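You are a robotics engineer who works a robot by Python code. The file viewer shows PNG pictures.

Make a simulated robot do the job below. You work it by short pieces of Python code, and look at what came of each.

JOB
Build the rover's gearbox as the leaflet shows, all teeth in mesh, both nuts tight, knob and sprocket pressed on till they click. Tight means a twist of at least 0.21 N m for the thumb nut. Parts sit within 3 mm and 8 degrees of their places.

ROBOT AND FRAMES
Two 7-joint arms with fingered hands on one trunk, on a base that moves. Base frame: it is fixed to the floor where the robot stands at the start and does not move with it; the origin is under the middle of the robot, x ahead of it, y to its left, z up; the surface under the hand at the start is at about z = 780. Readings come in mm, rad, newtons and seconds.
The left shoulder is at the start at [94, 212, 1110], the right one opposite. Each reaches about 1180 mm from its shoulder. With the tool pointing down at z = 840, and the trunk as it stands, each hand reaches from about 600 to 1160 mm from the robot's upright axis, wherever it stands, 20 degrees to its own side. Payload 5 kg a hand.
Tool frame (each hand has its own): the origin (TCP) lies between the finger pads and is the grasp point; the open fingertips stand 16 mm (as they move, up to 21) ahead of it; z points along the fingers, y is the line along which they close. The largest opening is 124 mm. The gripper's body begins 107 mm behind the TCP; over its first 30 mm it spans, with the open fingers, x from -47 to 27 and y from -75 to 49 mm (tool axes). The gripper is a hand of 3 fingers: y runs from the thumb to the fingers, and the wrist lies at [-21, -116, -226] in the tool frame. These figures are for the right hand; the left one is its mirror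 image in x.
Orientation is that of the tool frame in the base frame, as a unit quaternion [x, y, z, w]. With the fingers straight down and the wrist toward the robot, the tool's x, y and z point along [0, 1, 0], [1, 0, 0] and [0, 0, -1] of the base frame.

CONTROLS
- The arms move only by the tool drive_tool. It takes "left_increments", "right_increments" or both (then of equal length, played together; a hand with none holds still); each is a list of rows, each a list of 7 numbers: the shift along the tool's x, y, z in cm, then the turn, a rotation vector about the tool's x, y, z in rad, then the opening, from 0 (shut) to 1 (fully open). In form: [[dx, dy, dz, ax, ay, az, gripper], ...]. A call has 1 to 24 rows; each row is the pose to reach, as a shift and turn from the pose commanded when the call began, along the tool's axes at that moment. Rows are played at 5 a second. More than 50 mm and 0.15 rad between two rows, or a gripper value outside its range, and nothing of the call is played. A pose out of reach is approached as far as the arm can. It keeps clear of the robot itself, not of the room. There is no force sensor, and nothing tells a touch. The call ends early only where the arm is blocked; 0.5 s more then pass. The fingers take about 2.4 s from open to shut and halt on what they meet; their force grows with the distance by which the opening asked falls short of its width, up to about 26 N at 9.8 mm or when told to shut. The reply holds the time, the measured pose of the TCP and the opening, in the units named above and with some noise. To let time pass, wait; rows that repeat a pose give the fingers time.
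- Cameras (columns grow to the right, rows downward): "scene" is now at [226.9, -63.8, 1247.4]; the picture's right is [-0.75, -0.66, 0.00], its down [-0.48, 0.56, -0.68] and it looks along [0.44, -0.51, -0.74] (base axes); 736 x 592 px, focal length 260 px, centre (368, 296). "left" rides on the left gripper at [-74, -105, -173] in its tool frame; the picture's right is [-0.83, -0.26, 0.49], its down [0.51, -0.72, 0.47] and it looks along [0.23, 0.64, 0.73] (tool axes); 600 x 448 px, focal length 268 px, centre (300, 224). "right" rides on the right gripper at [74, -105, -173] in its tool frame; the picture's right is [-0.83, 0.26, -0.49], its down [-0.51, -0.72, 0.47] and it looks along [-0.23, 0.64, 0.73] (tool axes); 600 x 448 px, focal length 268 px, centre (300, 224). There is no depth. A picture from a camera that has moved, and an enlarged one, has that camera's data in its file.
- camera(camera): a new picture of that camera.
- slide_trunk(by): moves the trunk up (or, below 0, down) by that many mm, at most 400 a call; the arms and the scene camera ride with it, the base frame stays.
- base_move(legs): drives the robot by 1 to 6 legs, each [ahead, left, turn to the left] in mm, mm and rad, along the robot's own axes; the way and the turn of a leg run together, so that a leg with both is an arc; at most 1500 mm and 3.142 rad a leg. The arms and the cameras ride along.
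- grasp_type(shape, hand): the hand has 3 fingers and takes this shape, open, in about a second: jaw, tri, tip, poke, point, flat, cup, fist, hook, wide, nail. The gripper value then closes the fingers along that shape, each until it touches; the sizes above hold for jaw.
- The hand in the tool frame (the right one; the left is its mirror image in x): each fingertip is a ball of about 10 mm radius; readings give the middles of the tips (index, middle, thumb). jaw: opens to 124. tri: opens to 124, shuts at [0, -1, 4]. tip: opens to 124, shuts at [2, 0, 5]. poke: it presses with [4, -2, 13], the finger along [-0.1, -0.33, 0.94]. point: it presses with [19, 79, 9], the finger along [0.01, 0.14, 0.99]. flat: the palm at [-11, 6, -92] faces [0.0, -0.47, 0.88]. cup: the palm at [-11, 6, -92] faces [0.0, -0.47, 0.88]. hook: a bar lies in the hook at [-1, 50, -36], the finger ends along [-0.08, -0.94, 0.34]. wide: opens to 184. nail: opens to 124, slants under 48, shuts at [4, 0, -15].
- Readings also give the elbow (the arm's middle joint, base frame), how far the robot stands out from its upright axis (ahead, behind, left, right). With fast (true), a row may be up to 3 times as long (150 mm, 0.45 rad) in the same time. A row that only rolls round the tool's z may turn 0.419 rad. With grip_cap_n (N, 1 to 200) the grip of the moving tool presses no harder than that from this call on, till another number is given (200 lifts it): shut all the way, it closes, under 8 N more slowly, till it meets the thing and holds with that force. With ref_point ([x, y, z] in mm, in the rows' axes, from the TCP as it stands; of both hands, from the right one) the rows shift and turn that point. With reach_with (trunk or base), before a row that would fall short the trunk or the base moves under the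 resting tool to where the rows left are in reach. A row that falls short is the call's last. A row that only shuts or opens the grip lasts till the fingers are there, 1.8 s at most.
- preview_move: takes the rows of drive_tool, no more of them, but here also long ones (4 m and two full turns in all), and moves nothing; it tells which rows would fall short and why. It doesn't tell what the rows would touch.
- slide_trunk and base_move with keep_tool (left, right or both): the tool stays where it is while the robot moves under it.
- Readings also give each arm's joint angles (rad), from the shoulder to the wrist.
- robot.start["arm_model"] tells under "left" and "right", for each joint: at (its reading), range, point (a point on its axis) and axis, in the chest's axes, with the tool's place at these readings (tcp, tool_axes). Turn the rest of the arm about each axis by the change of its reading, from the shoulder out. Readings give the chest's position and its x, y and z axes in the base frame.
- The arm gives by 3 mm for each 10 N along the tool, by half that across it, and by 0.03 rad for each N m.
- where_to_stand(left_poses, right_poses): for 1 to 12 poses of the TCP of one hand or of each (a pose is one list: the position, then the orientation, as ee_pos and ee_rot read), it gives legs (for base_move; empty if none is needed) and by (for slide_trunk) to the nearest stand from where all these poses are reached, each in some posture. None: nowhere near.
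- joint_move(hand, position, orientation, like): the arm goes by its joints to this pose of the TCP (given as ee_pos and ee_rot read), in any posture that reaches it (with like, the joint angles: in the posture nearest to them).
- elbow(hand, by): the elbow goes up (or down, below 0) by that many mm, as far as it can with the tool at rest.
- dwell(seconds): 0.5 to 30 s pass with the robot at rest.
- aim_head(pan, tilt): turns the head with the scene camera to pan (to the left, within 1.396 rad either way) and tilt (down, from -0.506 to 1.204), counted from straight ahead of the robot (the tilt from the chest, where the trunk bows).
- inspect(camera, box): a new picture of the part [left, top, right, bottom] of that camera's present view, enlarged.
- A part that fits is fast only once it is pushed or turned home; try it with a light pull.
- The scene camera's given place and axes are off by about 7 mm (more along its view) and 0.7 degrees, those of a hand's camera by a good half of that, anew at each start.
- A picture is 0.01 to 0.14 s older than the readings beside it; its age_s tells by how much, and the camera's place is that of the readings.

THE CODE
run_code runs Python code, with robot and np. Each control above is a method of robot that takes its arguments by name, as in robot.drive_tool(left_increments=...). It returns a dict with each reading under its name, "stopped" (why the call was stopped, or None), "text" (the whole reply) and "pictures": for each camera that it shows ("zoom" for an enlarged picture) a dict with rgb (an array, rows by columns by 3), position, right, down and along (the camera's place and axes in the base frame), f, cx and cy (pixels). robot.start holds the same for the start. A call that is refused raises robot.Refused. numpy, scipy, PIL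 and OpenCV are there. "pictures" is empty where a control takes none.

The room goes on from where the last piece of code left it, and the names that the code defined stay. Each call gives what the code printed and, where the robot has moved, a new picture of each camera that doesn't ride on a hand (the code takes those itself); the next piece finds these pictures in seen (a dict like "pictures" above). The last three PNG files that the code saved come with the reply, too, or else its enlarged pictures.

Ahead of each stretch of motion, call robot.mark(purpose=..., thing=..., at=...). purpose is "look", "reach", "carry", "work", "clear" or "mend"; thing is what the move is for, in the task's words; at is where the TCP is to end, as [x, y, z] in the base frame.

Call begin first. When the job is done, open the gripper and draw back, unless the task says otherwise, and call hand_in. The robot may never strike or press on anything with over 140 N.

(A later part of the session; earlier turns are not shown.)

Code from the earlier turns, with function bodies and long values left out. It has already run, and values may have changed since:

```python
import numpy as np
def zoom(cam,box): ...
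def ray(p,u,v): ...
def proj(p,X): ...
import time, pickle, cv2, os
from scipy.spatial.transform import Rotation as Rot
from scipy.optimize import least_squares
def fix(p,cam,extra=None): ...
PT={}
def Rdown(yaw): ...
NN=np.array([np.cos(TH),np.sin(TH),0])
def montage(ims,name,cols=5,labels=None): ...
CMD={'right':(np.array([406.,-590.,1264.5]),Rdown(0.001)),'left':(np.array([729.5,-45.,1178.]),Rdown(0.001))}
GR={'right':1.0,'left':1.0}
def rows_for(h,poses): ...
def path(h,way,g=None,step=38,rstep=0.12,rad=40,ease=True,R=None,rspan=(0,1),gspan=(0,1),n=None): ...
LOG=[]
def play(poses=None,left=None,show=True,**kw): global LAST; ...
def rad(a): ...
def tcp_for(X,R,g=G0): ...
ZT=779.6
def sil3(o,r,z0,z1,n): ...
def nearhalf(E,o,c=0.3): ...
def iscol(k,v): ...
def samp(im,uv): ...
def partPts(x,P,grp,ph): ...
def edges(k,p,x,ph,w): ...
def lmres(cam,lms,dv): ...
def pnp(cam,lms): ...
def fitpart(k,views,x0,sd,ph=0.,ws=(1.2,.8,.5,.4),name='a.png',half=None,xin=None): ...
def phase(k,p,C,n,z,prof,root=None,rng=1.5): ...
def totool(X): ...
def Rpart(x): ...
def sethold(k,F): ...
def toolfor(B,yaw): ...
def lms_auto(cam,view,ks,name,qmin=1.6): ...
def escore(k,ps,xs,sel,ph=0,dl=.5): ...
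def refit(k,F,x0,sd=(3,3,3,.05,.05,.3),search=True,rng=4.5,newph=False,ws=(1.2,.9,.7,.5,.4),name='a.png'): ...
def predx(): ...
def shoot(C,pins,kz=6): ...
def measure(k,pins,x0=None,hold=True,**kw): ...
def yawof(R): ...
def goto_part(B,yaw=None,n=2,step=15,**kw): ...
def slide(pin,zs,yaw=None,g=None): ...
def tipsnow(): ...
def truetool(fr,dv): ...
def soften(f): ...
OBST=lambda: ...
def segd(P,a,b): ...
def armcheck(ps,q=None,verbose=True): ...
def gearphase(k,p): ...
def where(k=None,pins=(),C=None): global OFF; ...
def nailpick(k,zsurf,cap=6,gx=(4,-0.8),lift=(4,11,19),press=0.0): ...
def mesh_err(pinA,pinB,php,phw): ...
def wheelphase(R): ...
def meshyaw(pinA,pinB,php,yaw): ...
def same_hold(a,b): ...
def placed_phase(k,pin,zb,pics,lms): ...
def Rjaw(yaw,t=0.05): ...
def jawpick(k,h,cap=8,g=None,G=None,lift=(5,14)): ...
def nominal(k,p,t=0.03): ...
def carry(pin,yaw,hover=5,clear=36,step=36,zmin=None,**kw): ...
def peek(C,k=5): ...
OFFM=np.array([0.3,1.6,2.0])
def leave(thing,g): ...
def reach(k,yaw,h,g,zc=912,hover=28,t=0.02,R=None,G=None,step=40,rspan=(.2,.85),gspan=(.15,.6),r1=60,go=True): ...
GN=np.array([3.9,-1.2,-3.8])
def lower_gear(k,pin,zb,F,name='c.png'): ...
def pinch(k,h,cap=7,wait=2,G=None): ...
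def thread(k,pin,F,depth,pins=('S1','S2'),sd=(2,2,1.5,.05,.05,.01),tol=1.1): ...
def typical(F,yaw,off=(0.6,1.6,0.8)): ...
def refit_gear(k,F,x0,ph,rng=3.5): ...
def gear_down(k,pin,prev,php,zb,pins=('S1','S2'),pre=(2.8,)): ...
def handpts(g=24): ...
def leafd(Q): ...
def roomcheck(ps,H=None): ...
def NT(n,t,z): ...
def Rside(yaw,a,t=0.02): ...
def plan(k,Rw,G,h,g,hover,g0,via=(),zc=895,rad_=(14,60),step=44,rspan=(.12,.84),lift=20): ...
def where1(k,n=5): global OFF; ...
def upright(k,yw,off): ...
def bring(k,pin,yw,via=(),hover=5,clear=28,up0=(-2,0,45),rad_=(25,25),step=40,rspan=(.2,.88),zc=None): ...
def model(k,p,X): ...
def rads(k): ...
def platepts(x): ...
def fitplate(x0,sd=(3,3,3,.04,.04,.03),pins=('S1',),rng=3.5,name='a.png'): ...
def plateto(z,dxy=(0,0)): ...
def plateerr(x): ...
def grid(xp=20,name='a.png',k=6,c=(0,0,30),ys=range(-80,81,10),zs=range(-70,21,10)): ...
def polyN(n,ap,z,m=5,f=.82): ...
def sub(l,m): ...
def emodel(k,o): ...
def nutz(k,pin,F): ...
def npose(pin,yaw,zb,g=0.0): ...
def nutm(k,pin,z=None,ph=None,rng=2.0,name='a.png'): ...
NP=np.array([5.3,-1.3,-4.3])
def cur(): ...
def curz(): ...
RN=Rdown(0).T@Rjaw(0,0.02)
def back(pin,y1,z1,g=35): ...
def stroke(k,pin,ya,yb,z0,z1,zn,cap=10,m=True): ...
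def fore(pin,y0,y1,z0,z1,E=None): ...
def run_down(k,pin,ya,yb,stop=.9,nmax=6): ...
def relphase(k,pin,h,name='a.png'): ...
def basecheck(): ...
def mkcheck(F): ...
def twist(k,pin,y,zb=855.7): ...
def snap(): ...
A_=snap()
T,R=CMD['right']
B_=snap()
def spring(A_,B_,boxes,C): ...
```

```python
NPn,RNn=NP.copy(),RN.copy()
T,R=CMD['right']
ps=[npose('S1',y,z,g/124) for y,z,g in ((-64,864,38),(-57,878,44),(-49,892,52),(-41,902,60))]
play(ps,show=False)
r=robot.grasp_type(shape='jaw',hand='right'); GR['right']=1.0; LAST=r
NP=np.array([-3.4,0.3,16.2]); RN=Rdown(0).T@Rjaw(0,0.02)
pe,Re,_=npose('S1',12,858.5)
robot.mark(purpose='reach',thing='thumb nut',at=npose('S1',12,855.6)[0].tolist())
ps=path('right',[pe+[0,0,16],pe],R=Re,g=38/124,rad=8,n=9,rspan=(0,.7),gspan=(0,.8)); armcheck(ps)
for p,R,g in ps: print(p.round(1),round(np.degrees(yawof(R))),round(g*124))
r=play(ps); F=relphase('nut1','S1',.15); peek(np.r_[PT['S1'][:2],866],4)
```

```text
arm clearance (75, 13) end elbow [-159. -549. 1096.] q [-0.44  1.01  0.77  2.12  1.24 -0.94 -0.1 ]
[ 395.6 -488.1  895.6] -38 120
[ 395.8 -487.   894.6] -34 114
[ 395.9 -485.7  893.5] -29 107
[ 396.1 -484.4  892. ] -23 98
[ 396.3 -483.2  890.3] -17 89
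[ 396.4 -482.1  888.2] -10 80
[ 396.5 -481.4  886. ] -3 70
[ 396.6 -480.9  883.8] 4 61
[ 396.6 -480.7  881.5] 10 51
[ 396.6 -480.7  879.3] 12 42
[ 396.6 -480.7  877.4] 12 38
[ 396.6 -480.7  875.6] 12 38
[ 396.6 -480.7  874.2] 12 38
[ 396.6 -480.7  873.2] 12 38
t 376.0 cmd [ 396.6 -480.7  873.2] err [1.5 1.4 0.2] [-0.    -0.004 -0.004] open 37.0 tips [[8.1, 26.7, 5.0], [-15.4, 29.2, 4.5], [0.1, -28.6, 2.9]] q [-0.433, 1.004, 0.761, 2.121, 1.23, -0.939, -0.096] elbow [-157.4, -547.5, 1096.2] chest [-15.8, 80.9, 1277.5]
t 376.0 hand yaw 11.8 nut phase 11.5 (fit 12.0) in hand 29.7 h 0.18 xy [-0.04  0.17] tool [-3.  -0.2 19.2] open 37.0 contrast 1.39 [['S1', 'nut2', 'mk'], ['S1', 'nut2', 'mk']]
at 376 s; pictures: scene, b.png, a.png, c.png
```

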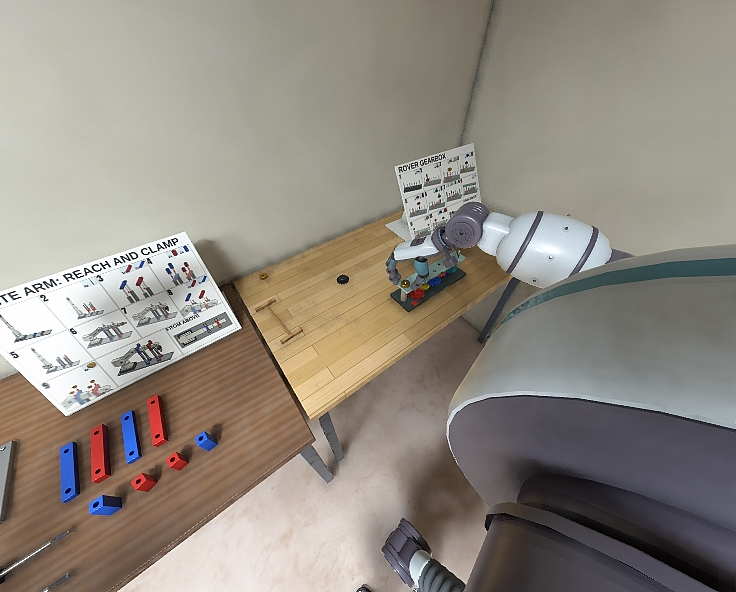

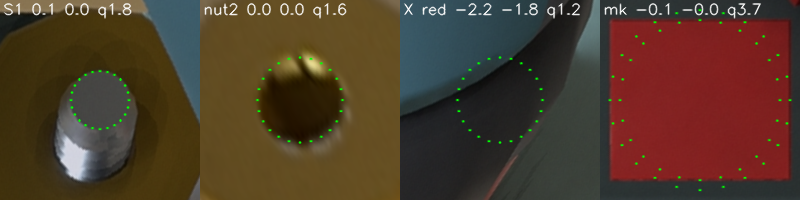

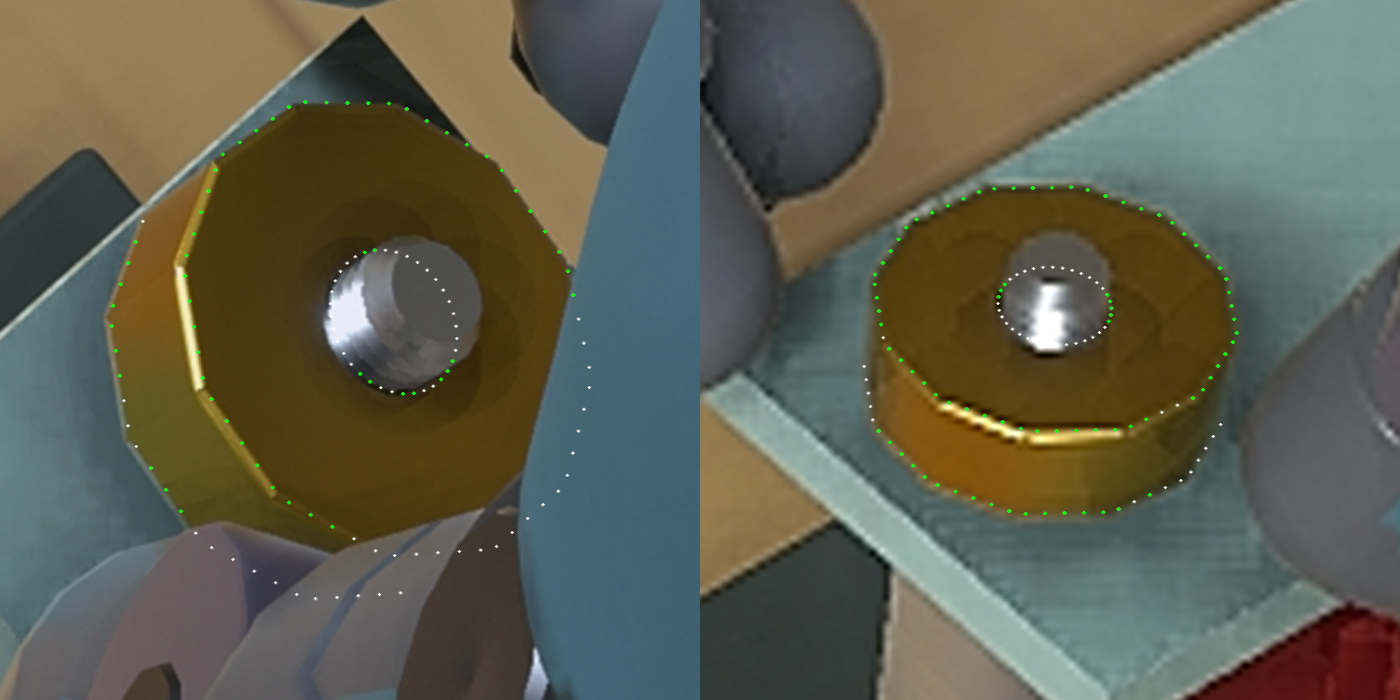

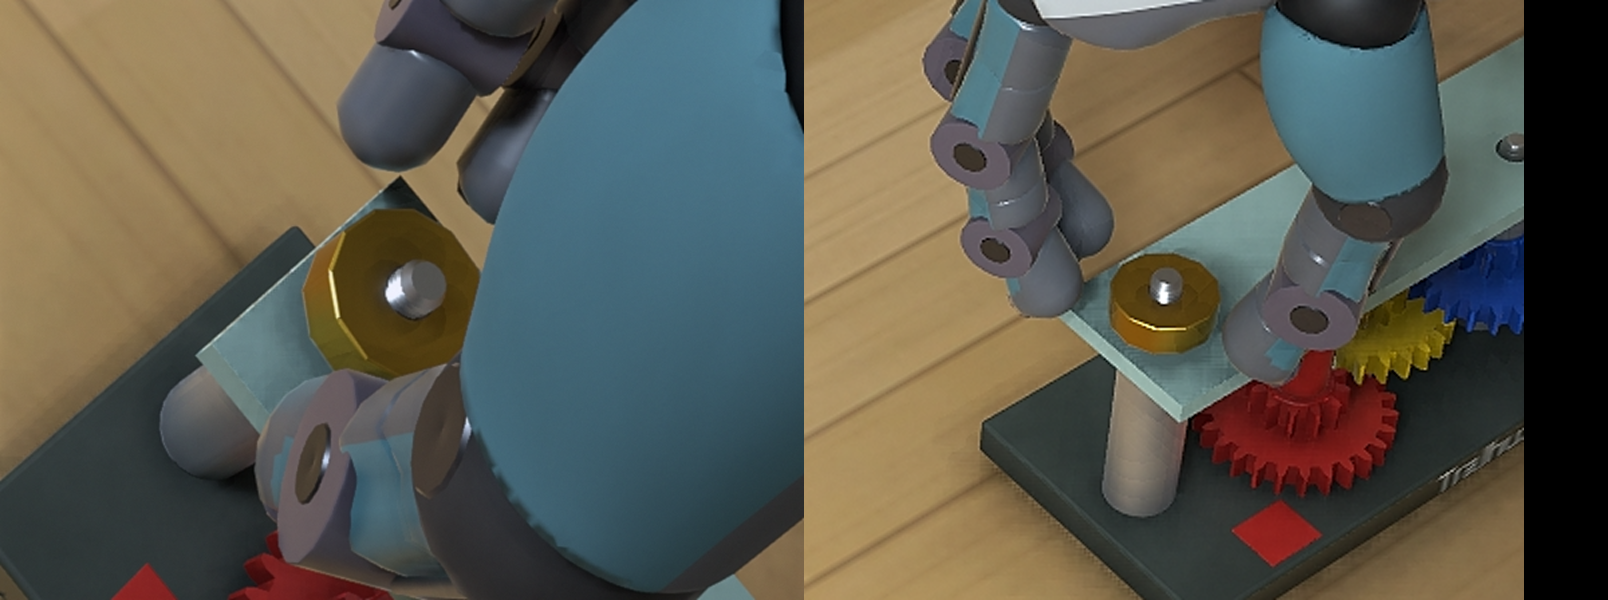

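```python
NP=np.array([-3.4,0.3,15.4]); RN=Rdown(0).T@Rjaw(0,0.04)
robot.mark(purpose='work',thing='thumb nut',at=npose('S1',-30,855.6)[0].tolist())
r=play([npose('S1',12,855.6,34/124)]+[npose('S1',12,855.6,0.0)]*3,grip_cap_n=200); F=relphase('nut1','S1',.15)
def twist(k,pin,y,zb=855.6):
    y0=cur(); r=play([npose(pin,y0+(y-y0)*u,zb) for u in (.35,.75,1)],show=False); F=relphase(k,pin,.15,'c.png'); print('   err',LOG[-1][2].round(1),LOG[-1][3].round(4),'tips',LAST['right_fingertips']); return F
F=twist('nut1','S1',0); F=twist('nut1','S1',-12)
```

```text
t 378.2 cmd [ 396.4 -480.8  869.5] err [-1.6  3.3  0.7] [ 0.003  0.002 -0.007] open 22.5 tips [[7.5, 16.6, 5.6], [-15.2, 20.0, 2.9], [0.9, -23.5, 3.5]] q [-0.433, 0.99, 0.754, 2.122, 1.227, -0.923, -0.103] elbow [-163.3, -543.8, 1091.7] chest [-16.2, 81.4, 1277.5]
t 378.2 hand yaw 11.6 nut phase 14.0 (fit 11.7) in hand 2.4 h 0.30 xy [-0.08  0.43] tool [-4.6  1.9 15.1] open 22.5 contrast 1.59 [['S1', 'nut2', 'red', 'mk'], ['S1', 'nut2', 'mk']]
t 379.3 hand yaw 0.3 nut phase 10.0 (fit 13.4) in hand 9.7 h 0.12 xy [0.01 0.18] tool [-7.1  2.  14.7] open 21.1 contrast 1.82 [['S1', 'nut2', 'teal', 'mk'], ['S1', 'nut2', 'mk']]
   err [-0.   5.3  0.4] [0.007  0.0018 0.0058] tips [[8.9, 12.9, 3.5], [-15.3, 21.2, 3.4], [0.2, -20.1, 3.2]]
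t 380.5 hand yaw -11.8 nut phase 27.0 (fit 11.6) in hand 8.8 h 0.04 xy [0.02 0.2 ] tool [-7.8  1.5 14.7] open 18.5 contrast 1.37 [['S1', 'nut2', 'teal', 'mk'], ['S1', 'nut2', 'mk']]
   err [2.2 5.9 1.6] [-0.0015  0.0004  0.004 ] tips [[9.3, 11.0, 3.2], [-15.3, 19.8, 2.8], [-3.7, -20.0, 1.9]]
at 380 s; pictures: scene, a.png, b.png, c.png
```

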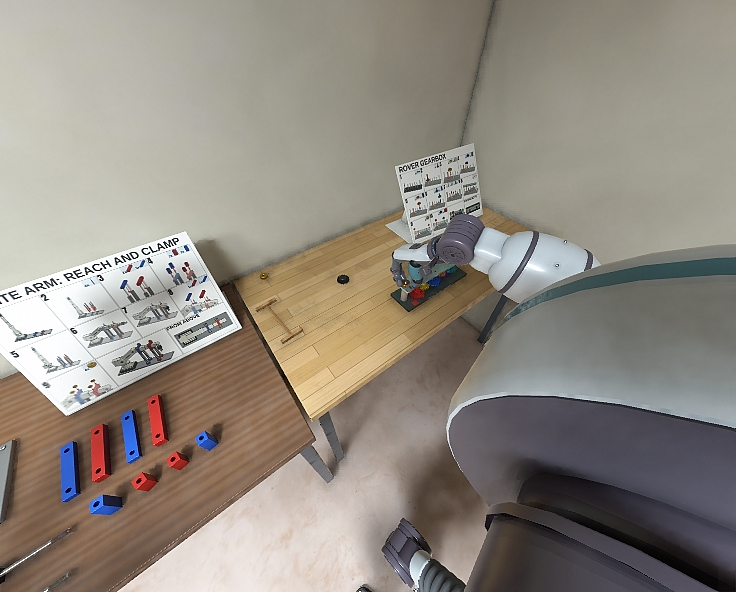

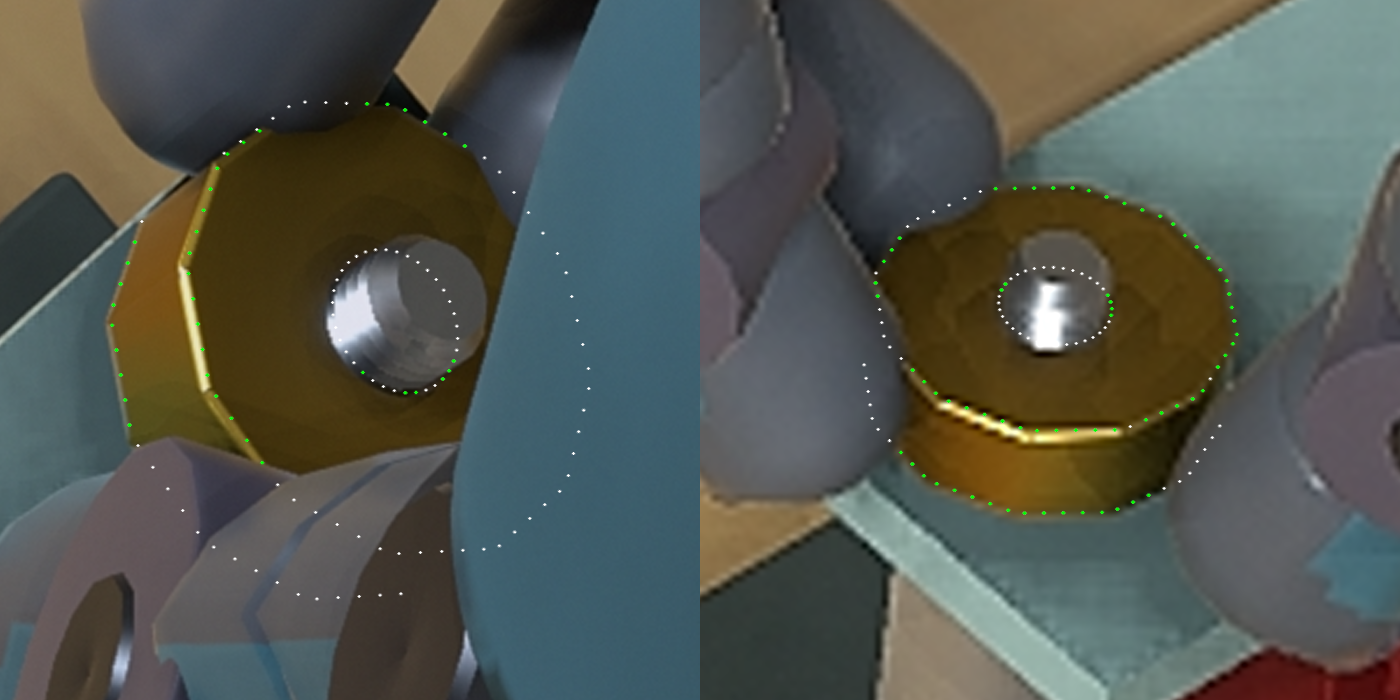

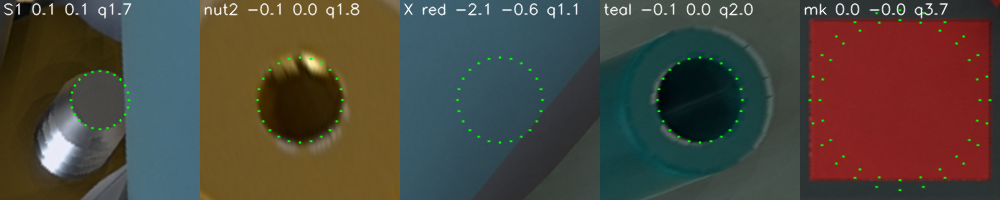

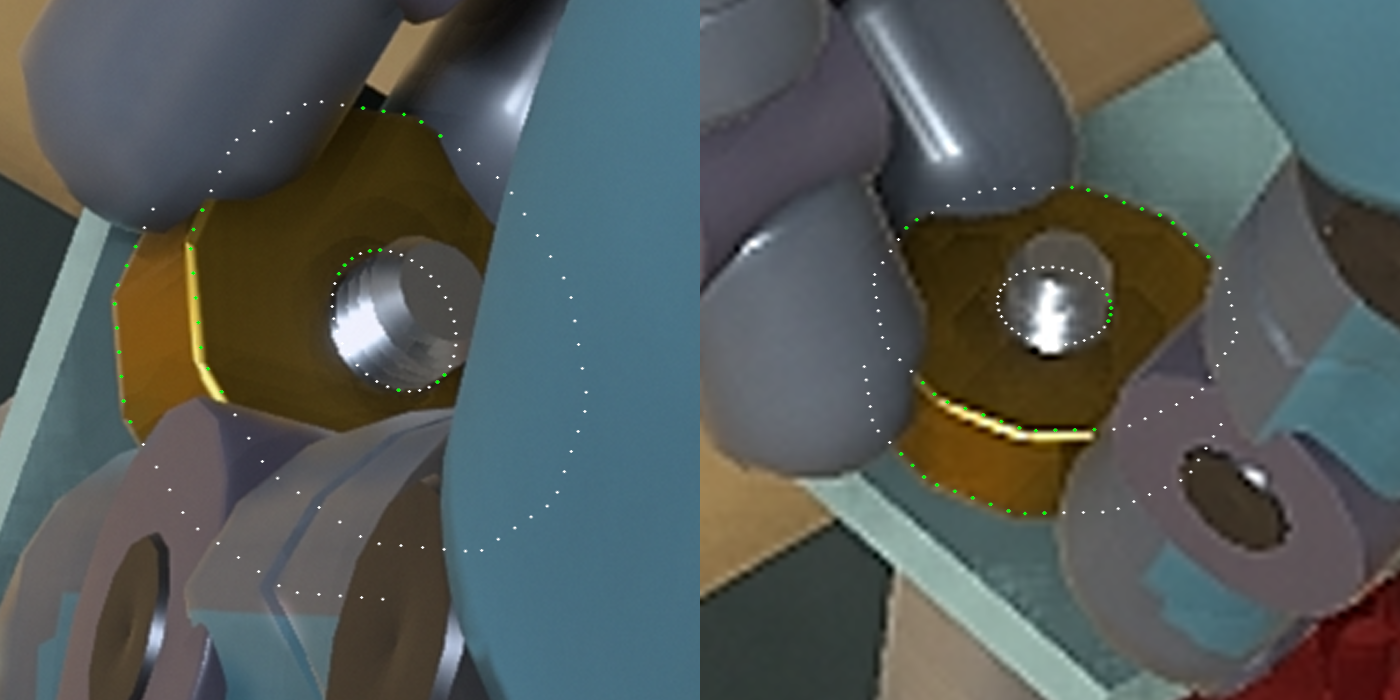

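```python
def autobox(A_,C):
    """feature boxes on known static things, for each picture of the set"""
    things=[(PT['sprocket']-[0,0,6],22,790),(PT['mk'],11,794.2),(PT['cNL'],8,793.4),(PT['cFL'],8,793.4),(PT['nut2'],16,791),(NT(750,-700,890),60,'leaf'),(NT(790,-720,960),70,'leaf'),(NT(720,-680,835),40,'leaf'),(NT(580,-50,785),40,786),(NT(760,-40,785),40,786)]
    return things
def spring2(A_,B_,C,things,name='a.png'):
    D=[]; ims=[]
    for i in range(1,len(A_)):
        a=cv2.cvtColor(A_[i]['rgb'],cv2.COLOR_RGB2GRAY); bb=cv2.cvtColor(B_[i]['rgb'],cv2.COLOR_RGB2GRAY); p=fix(A_[i],'right'); im=A_[i]['rgb'].copy()
        for X0,rr,surf in things:
            dep=(X0-p['position'])@p['along']
            if dep<30: continue
            u0=proj(p,X0); m=np.zeros_like(a); cv2.circle(m,tuple(np.clip(u0,-5000,5000).astype(int).tolist()),int(rr*p['f']/dep),255,-1); m[:8]=m[-8:]=0; m[:,:8]=m[:,-8:]=0
            if m.sum()==0: continue
            P=cv2.goodFeaturesToTrack(a,14,.15,6,mask=m)
            if P is None: continue
            Q,st,er=cv2.calcOpticalFlowPyrLK(a,bb,P,None,winSize=(17,17),maxLevel=3)
            for u,v,e in zip(P[st[:,0]==1,0],Q[st[:,0]==1,0],er[st[:,0]==1,0]):
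                w=a[int(u[1])-6:int(u[1])+7,int(u[0])-6:int(u[0])+7]
                if e>7 or w.std()<9 or np.linalg.norm(v-u)<.12: continue
                o,d=ray(p,u[0]+.5,u[1]+.5)
                if surf=='leaf': nrm=np.r_[270*NN[:2],-150]; X=o+d*((NT(690,0,780)-o)@nrm)/(d@nrm)
                else: X=o+d*(surf-o[2])/d[2]
                D.append((p,X,v+.5)); cv2.line(im,tuple(u.astype(int).tolist()),tuple((u+3*(v-u)).astype(int).tolist()),(0,255,0),1)
        ims.append(im)
    def res(y):
        Q=Rot.from_rotvec(y[3:]).as_matrix(); return np.concatenate([proj(p,C+Q.T@(X-C-y[:3]))-v for p,X,v in D])/.2
    s=least_squares(res,np.zeros(6),x_scale=[1,1,1,.005,.005,.005],loss='soft_l1'); s=least_squares(res,s.x,x_scale=[1,1,1,.005,.005,.005],loss='cauchy'); sd=np.sqrt(np.diag(np.linalg.inv(s.jac.T@s.jac))); montage(ims,name,3)
    print('n',len(D),'shift',s.x[:3].round(2),'turn',s.x[3:].round(4),'sd',sd.round(4),'med',round(np.median(abs(s.fun))*.2,2)); return s.x
def torque(x,TCP,pin):
    Fh=-x[:2]/.15; M=-x[5]/.03; r_=(TCP-PT[pin])[:2]/1000; Mn=M+r_[0]*Fh[1]-r_[1]*Fh[0]
    print('side force',Fh.round(1),'N; twist at TCP %.3f, about the stud %.3f N m'%(M,Mn)); return Mn
F=twist('nut1','S1',-20); F1=F; Tt,_=truetool(F['pics'][2],F['dv'][0]); A_=snap()
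T,R=CMD['right']; r=play([(T,R,36/124)]); B_=snap()
x=spring2(A_,B_,Tt,autobox(A_,Tt)); torque(x,Tt,'S1'); F=relphase('nut1','S1',.15,'b.png')
```

```text
t 381.4 hand yaw -19.2 nut phase 10.5 (fit 12.1) in hand 29.7 h 0.08 xy [0.09 0.21] tool [-7.2  3.2 15.5] open 16.7 contrast 1.86 [['S1', 'nut2', 'mk'], ['S1', 'nut2', 'mk']]
   err [0.8 5.2 0.8] [ 0.0066 -0.0014  0.0094] tips [[10.1, 10.9, 4.0], [-15.3, 19.8, 2.8], [-2.2, -19.0, 1.8]]
t 383.1 cmd [ 398.3 -480.4  869.5] err [-0.6  1.3  0.5] [ 0.004 -0.004  0.001] open 39.0 tips [[9.1, 27.8, 3.7], [-16.3, 28.7, 4.6], [-1.3, -28.8, 2.9]] q [-0.29, 0.89, 0.646, 2.258, 0.693, -1.15, 0.606] elbow [-163.4, -516.7, 1035.4] chest [-16.4, 81.4, 1275.7]
n 45 shift [-0.12 -4.3  -0.01] turn [-0.0044 -0.0038 -0.0125] sd [0.0518 0.0884 0.2678 0.0002 0.0009 0.0003] med 0.09
side force [ 0.8 28.7] N; twist at TCP 0.418, about the stud 0.378 N m
t 383.1 hand yaw -19.9 nut phase 13.5 (fit 11.6) in hand 3.4 h -0.06 xy [-0.05  0.08] tool [-2.9  1.4 15. ] open 39.0 contrast 1.54 [['S1', 'mk'], ['S1', 'nut2', 'mk']]
at 383 s; pictures: scene, c.png, a.png, b.png
```

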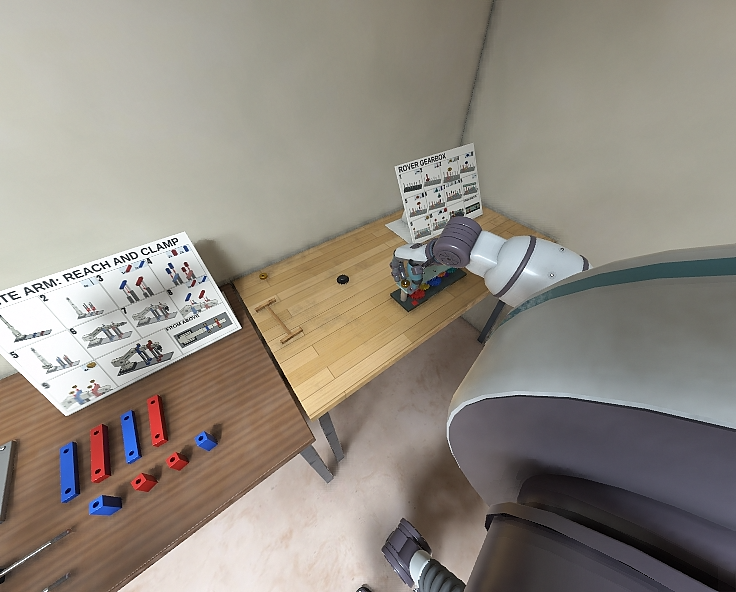

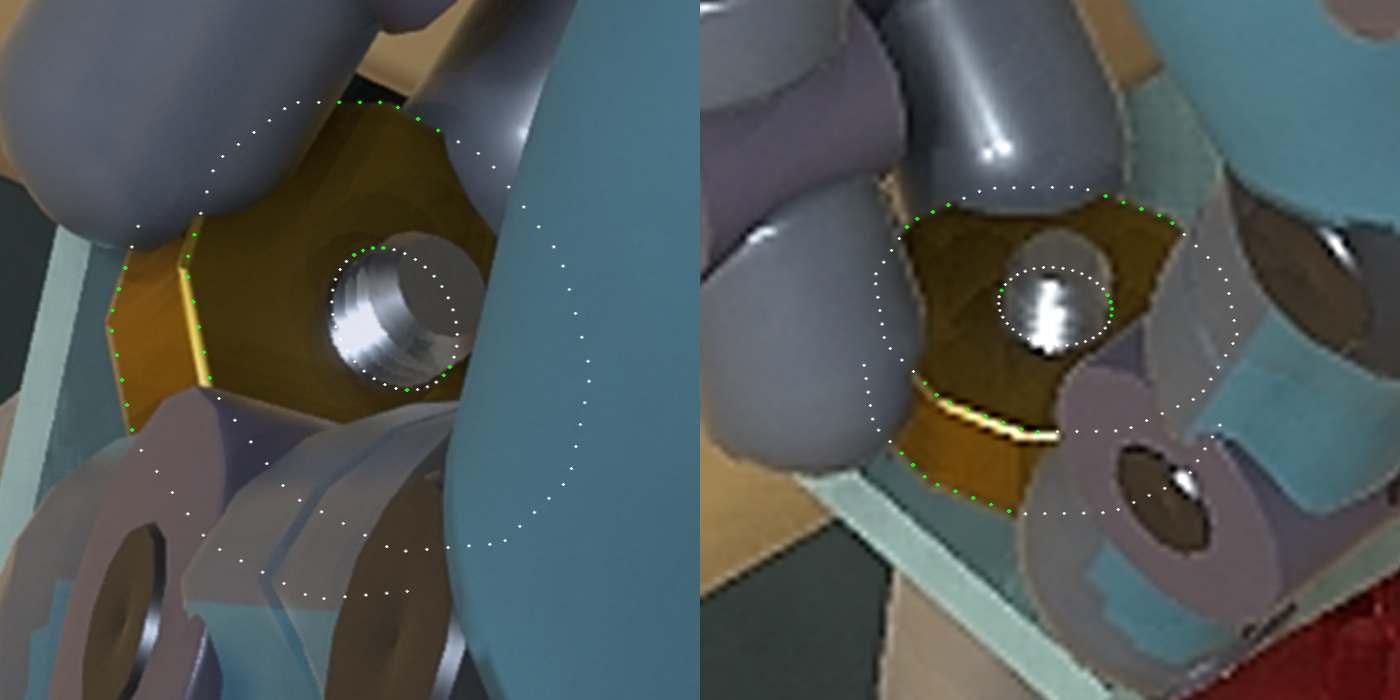

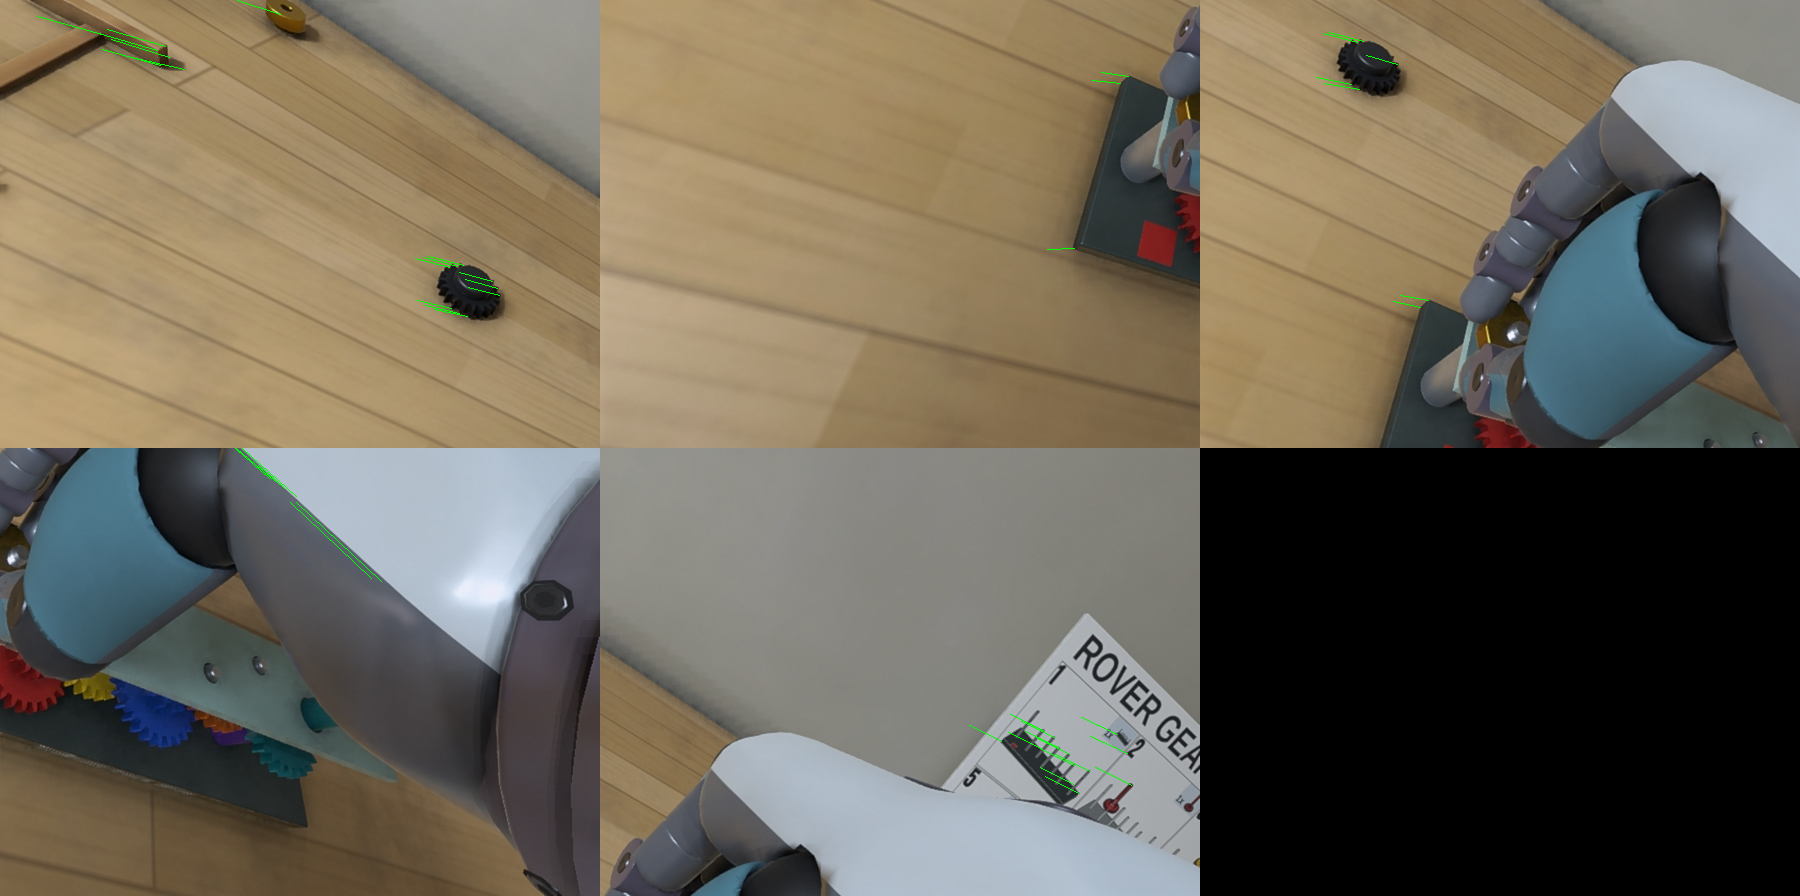

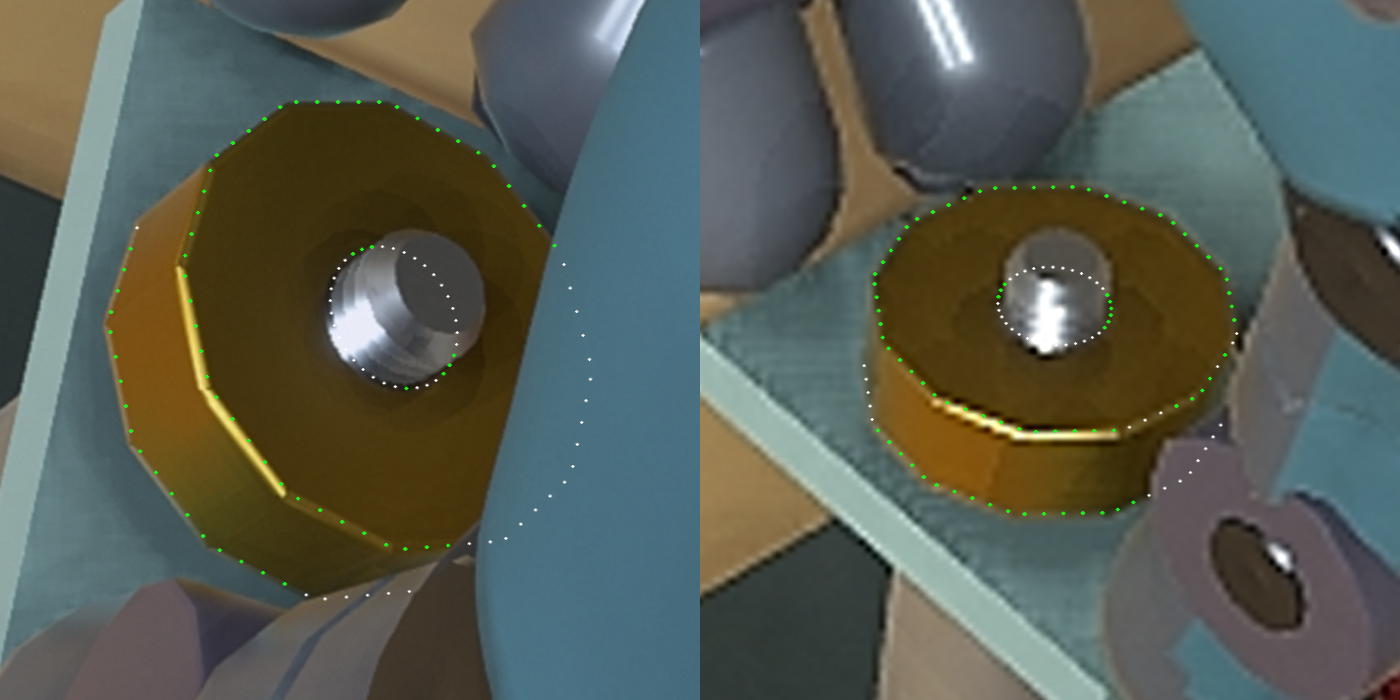

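```python
sv=(CMD['right'],GR['right']); T,R=CMD['right']
for yw,a in ((-76,3),(-76,5),(-70,4),(-82,3)):
    Rw=Rside(rad(yw),rad(a),0.02); Tw=tcp_for(np.r_[PT['nut2'][:2],ZT+24],Rw,GN)-OFFM
    CMD['right']=(T+[0,0,38],R); GR['right']=40/124
    ps=path('right',[np.r_[Tw[:2]+[-25,0],880],Tw],R=Rw,g=35/124,rad=[55],step=46,rstep=.14,rspan=(.05,.8)); CMD['right'],GR['right']=sv
    full=ps+[(Tw-[0,0,24],Rw,35/124)]; print(yw,a,len(ps)); roomcheck(full); armcheck(full); print(robot.preview_move(right_increments=rows_for('right',full))['text'][:120])
```

```text
-76 3 16
wall (np.float64(10.6), 15, 0) leaflet (np.float64(-12.0), 16, 12)
arm clearance (12, 16) end elbow [ 355. -275.  976.] q [ 1.25  0.35 -0.62  1.1  -0.   -1.67  1.61]
every row is in reach
right fingertips at the last pose, as now bent (base frame): [[857.0, -281.0, 774.0], [833.0, -288
-76 5 16
wall (np.float64(12.0), 16, 0) leaflet (np.float64(-8.5), 16, 12)
arm clearance (17, 16) end elbow [ 348. -279.  970.] q [ 1.23  0.36 -0.61  1.13 -0.01 -1.66  1.63]
every row is in reach
right fingertips at the last pose, as now bent (base frame): [[857.0, -281.0, 774.0], [833.0, -288
-70 4 16
wall (np.float64(5.2), 16, 0) leaflet (np.float64(-3.1), 16, 12)
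arm clearance (26, 16) end elbow [ 342. -289.  969.] q [ 1.22  0.38 -0.62  1.16  0.02 -1.61  1.54]
every row is in reach
right fingertips at the last pose, as now bent (base frame): [[860.0, -279.0, 774.0], [837.0, -289
-82 3 16
wall (np.float64(17.2), 16, 0) leaflet (np.float64(-17.1), 15, 12)
arm clearance (3, 16) end elbow [ 364. -262.  981.] q [ 1.27  0.32 -0.62  1.04 -0.02 -1.72  1.68]
every row is in reach
right fingertips at the last pose, as now bent (base frame): [[854.0, -282.0, 774.0], [829.0, -287
at 383 s; pictures: scene
```

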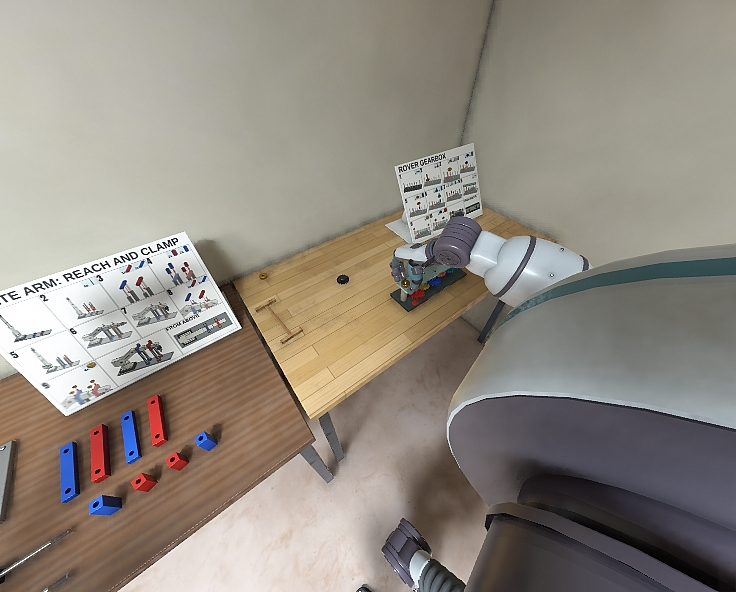

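```python
def handpts(g=24):
    e=(g-8)/2
    P=[(20,64+e*.75,-46,0),(20,46+e,-18,0),(20,56,-85,0),(5,14+e,-14,11),(-32,52+e*.5,-38,0),(-32,58,-90,0),(27,49,-107,0),(27,49,-137,0),(-40,49,-107,0),(-47,10,-125,0),
       (70,-108,-178,24),(-21,-116,-226,70),(-8,64+e*.75,-46,0),(31,-66-e*.5,-75,0),(16,-52-e,-15,0),(-14,-52-e,-15,0),(3,-18-e,-16,11),(-20,-66-e*.5,-75,0)]
    return np.array(P,float)
for yw,a in ((59,-6),(66,-4),(74,-3),(74,-6),(74,0)):
    Rw=Rside(rad(yw),rad(a),0.02); Tw=tcp_for(np.r_[PT['nut2'][:2],ZT+24],Rw,GN)-OFFM
    CMD['right']=(T+[0,0,38],R); GR['right']=40/124
    ps=path('right',[np.r_[Tw[:2]+[-25,0],880],Tw],R=Rw,g=35/124,rad=[55],step=46,rstep=.14,rspan=(.05,.8)); CMD['right'],GR['right']=sv
    full=ps+[(Tw-[0,0,24],Rw,35/124)]; print(yw,a,len(ps)); roomcheck(full); armcheck(full); print(robot.preview_move(right_increments=rows_for('right',full))['text'][:160])
```

```text
59 -6 17
wall (np.float64(7.1), 16, 4) leaflet (np.float64(98.8), 14, 7)
arm clearance (108, 0) end elbow [ 342. -367. 1024.] q [ 1.31  0.56 -0.65  0.91  1.35 -1.13 -1.11]
every row is in reach
right fingertips at the last pose, as now bent (base frame): [[856.0, -226.0, 773.0], [878.0, -238.0, 775.0], [834.0, -280.0, 774.0]]
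66 -4 19
wall (np.float64(0.8), 19, 11) leaflet (np.float64(101.1), 15, 7)
arm clearance (108, 0) end elbow [ 363. -349. 1039.] q [ 1.37  0.52 -0.64  0.78  1.41 -1.23 -1.28]
every row is in reach
right fingertips at the last pose, as now bent (base frame): [[852.0, -225.0, 773.0], [875.0, -234.0, 774.0], [837.0, -281.0, 774.0]]
74 -3 20
wall (np.float64(-19.8), 19, 11) leaflet (np.float64(101.1), 15, 0)
arm clearance (108, 0) end elbow [ 387. -327. 1060.] q [ 1.44  0.47 -0.66  0.62  1.45 -1.32 -1.47]
every row is in reach
right fingertips at the last pose, as now bent (base frame): [[848.0, -224.0, 773.0], [872.0, -230.0, 774.0], [841.0, -282.0, 773.0]]
74 -6 20
wall (np.float64(-8.1), 19, 11) leaflet (np.float64(100.3), 15, 0)
arm clearance (108, 0) end elbow [ 373. -341. 1048.] q [ 1.4   0.5  -0.66  0.72  1.45 -1.28 -1.45]
every row is in reach
right fingertips at the last pose, as now bent (base frame): [[848.0, -224.0, 773.0], [872.0, -230.0, 775.0], [841.0, -282.0, 774.0]]
74 0 20
wall (np.float64(-31.4), 20, 11) leaflet (np.float64(102.0), 15, 0)
arm clearance (108, 0) end elbow [ 404. -309. 1076.] q [ 1.49  0.43 -0.67  0.5   1.45 -1.36 -1.5 ]
every row is in reach
right fingertips at the last pose, as now bent (base frame): [[847.0, -224.0, 773.0], [872.0, -230.0, 773.0], [840.0, -281.0, 773.0]]
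at 383 s; pictures: scene
```

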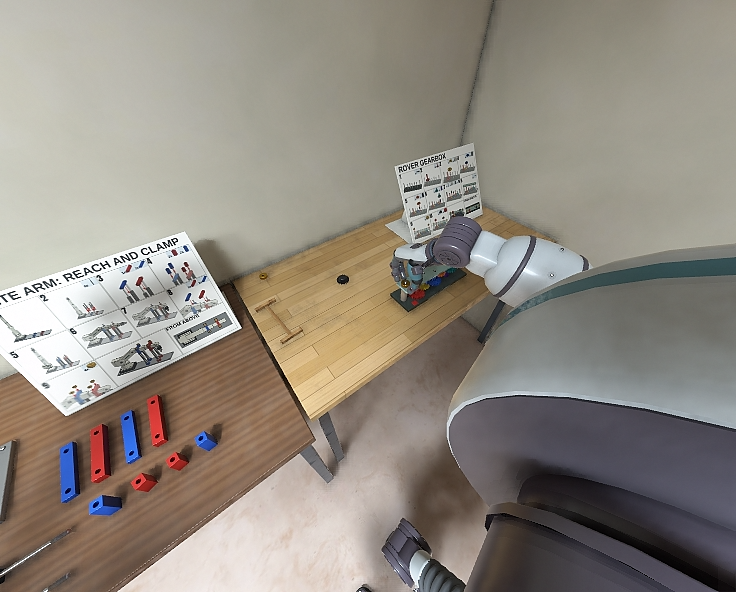

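```python
Rw=Rside(rad(65),rad(-7),0.025); Gs=np.array([4.2+1.2,-1.2,-3.8]); Tw=tcp_for(np.r_[PT['nut2'][:2],ZT+24],Rw,Gs)-OFFM
T,R=CMD['right']; robot.mark(purpose='clear',thing='thumb nut',at=(T+[0,0,36]).tolist())
play([(T+[0,0,z],R,g/124) for z,g in ((7,41),(22,50),(36,62))],show=False)
r=robot.grasp_type(shape='nail',hand='right'); GR['right']=1.0; LAST=r
ps=path('right',[np.r_[Tw[:2]+[-28,4],875],Tw],R=Rw,g=35/124,rad=[55],step=46,rstep=.14,rspan=(.03,.8),gspan=(0,.55)); full=ps+[(Tw-[0,0,24],Rw,35/124)]
w,l=roomcheck(full); c=armcheck(full); pv=robot.preview_move(right_increments=rows_for('right',full))['text']; print(len(ps),pv[:200])
if w>8 and l>12 and c>15 and 'every row' in pv:
    robot.mark(purpose='reach',thing='thumb nut',at=(Tw-[0,0,24]).tolist()); play(ps); where('nut2'); grid(-20,'c.png',ys=range(-80,81,20),zs=range(-140,21,20))
```

```text
wall (np.float64(11.5), 18, 4) leaflet (np.float64(97.9), 15, 7)
arm clearance (106, 0) end elbow [ 350. -360. 1031.] q [ 1.33  0.55 -0.64  0.85  1.4  -1.17 -1.25]
18 every row is in reach
right fingertips at the last pose, as now bent (base frame): [[879.0, -191.0, 777.0], [853.0, -263.0, 836.0], [820.0, -320.0, 774.0]]
t 390.2 cmd [ 849.1 -256.8  798.5] err [1.3 2.3 2.6] [ 0.002 -0.002  0.002] open 35.8 tips [[4.6, 26.9, -14.9], [-13.0, -3.3, -56.0], [1.8, -28.0, -16.1]] q [1.323, 0.532, -0.557, 0.901, 1.321, -1.234, -1.218] elbow [349.7, -356.1, 1030.6] chest [-16.3, 81.1, 1277.7]
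lm 1 true-cmd [0.06 1.51 4.66] [0.0021 0.0019 0.0018] part top in tool [ 6.7 -1.3  8.6]
at 390 s; pictures: scene, b.png, a.png, c.png
```

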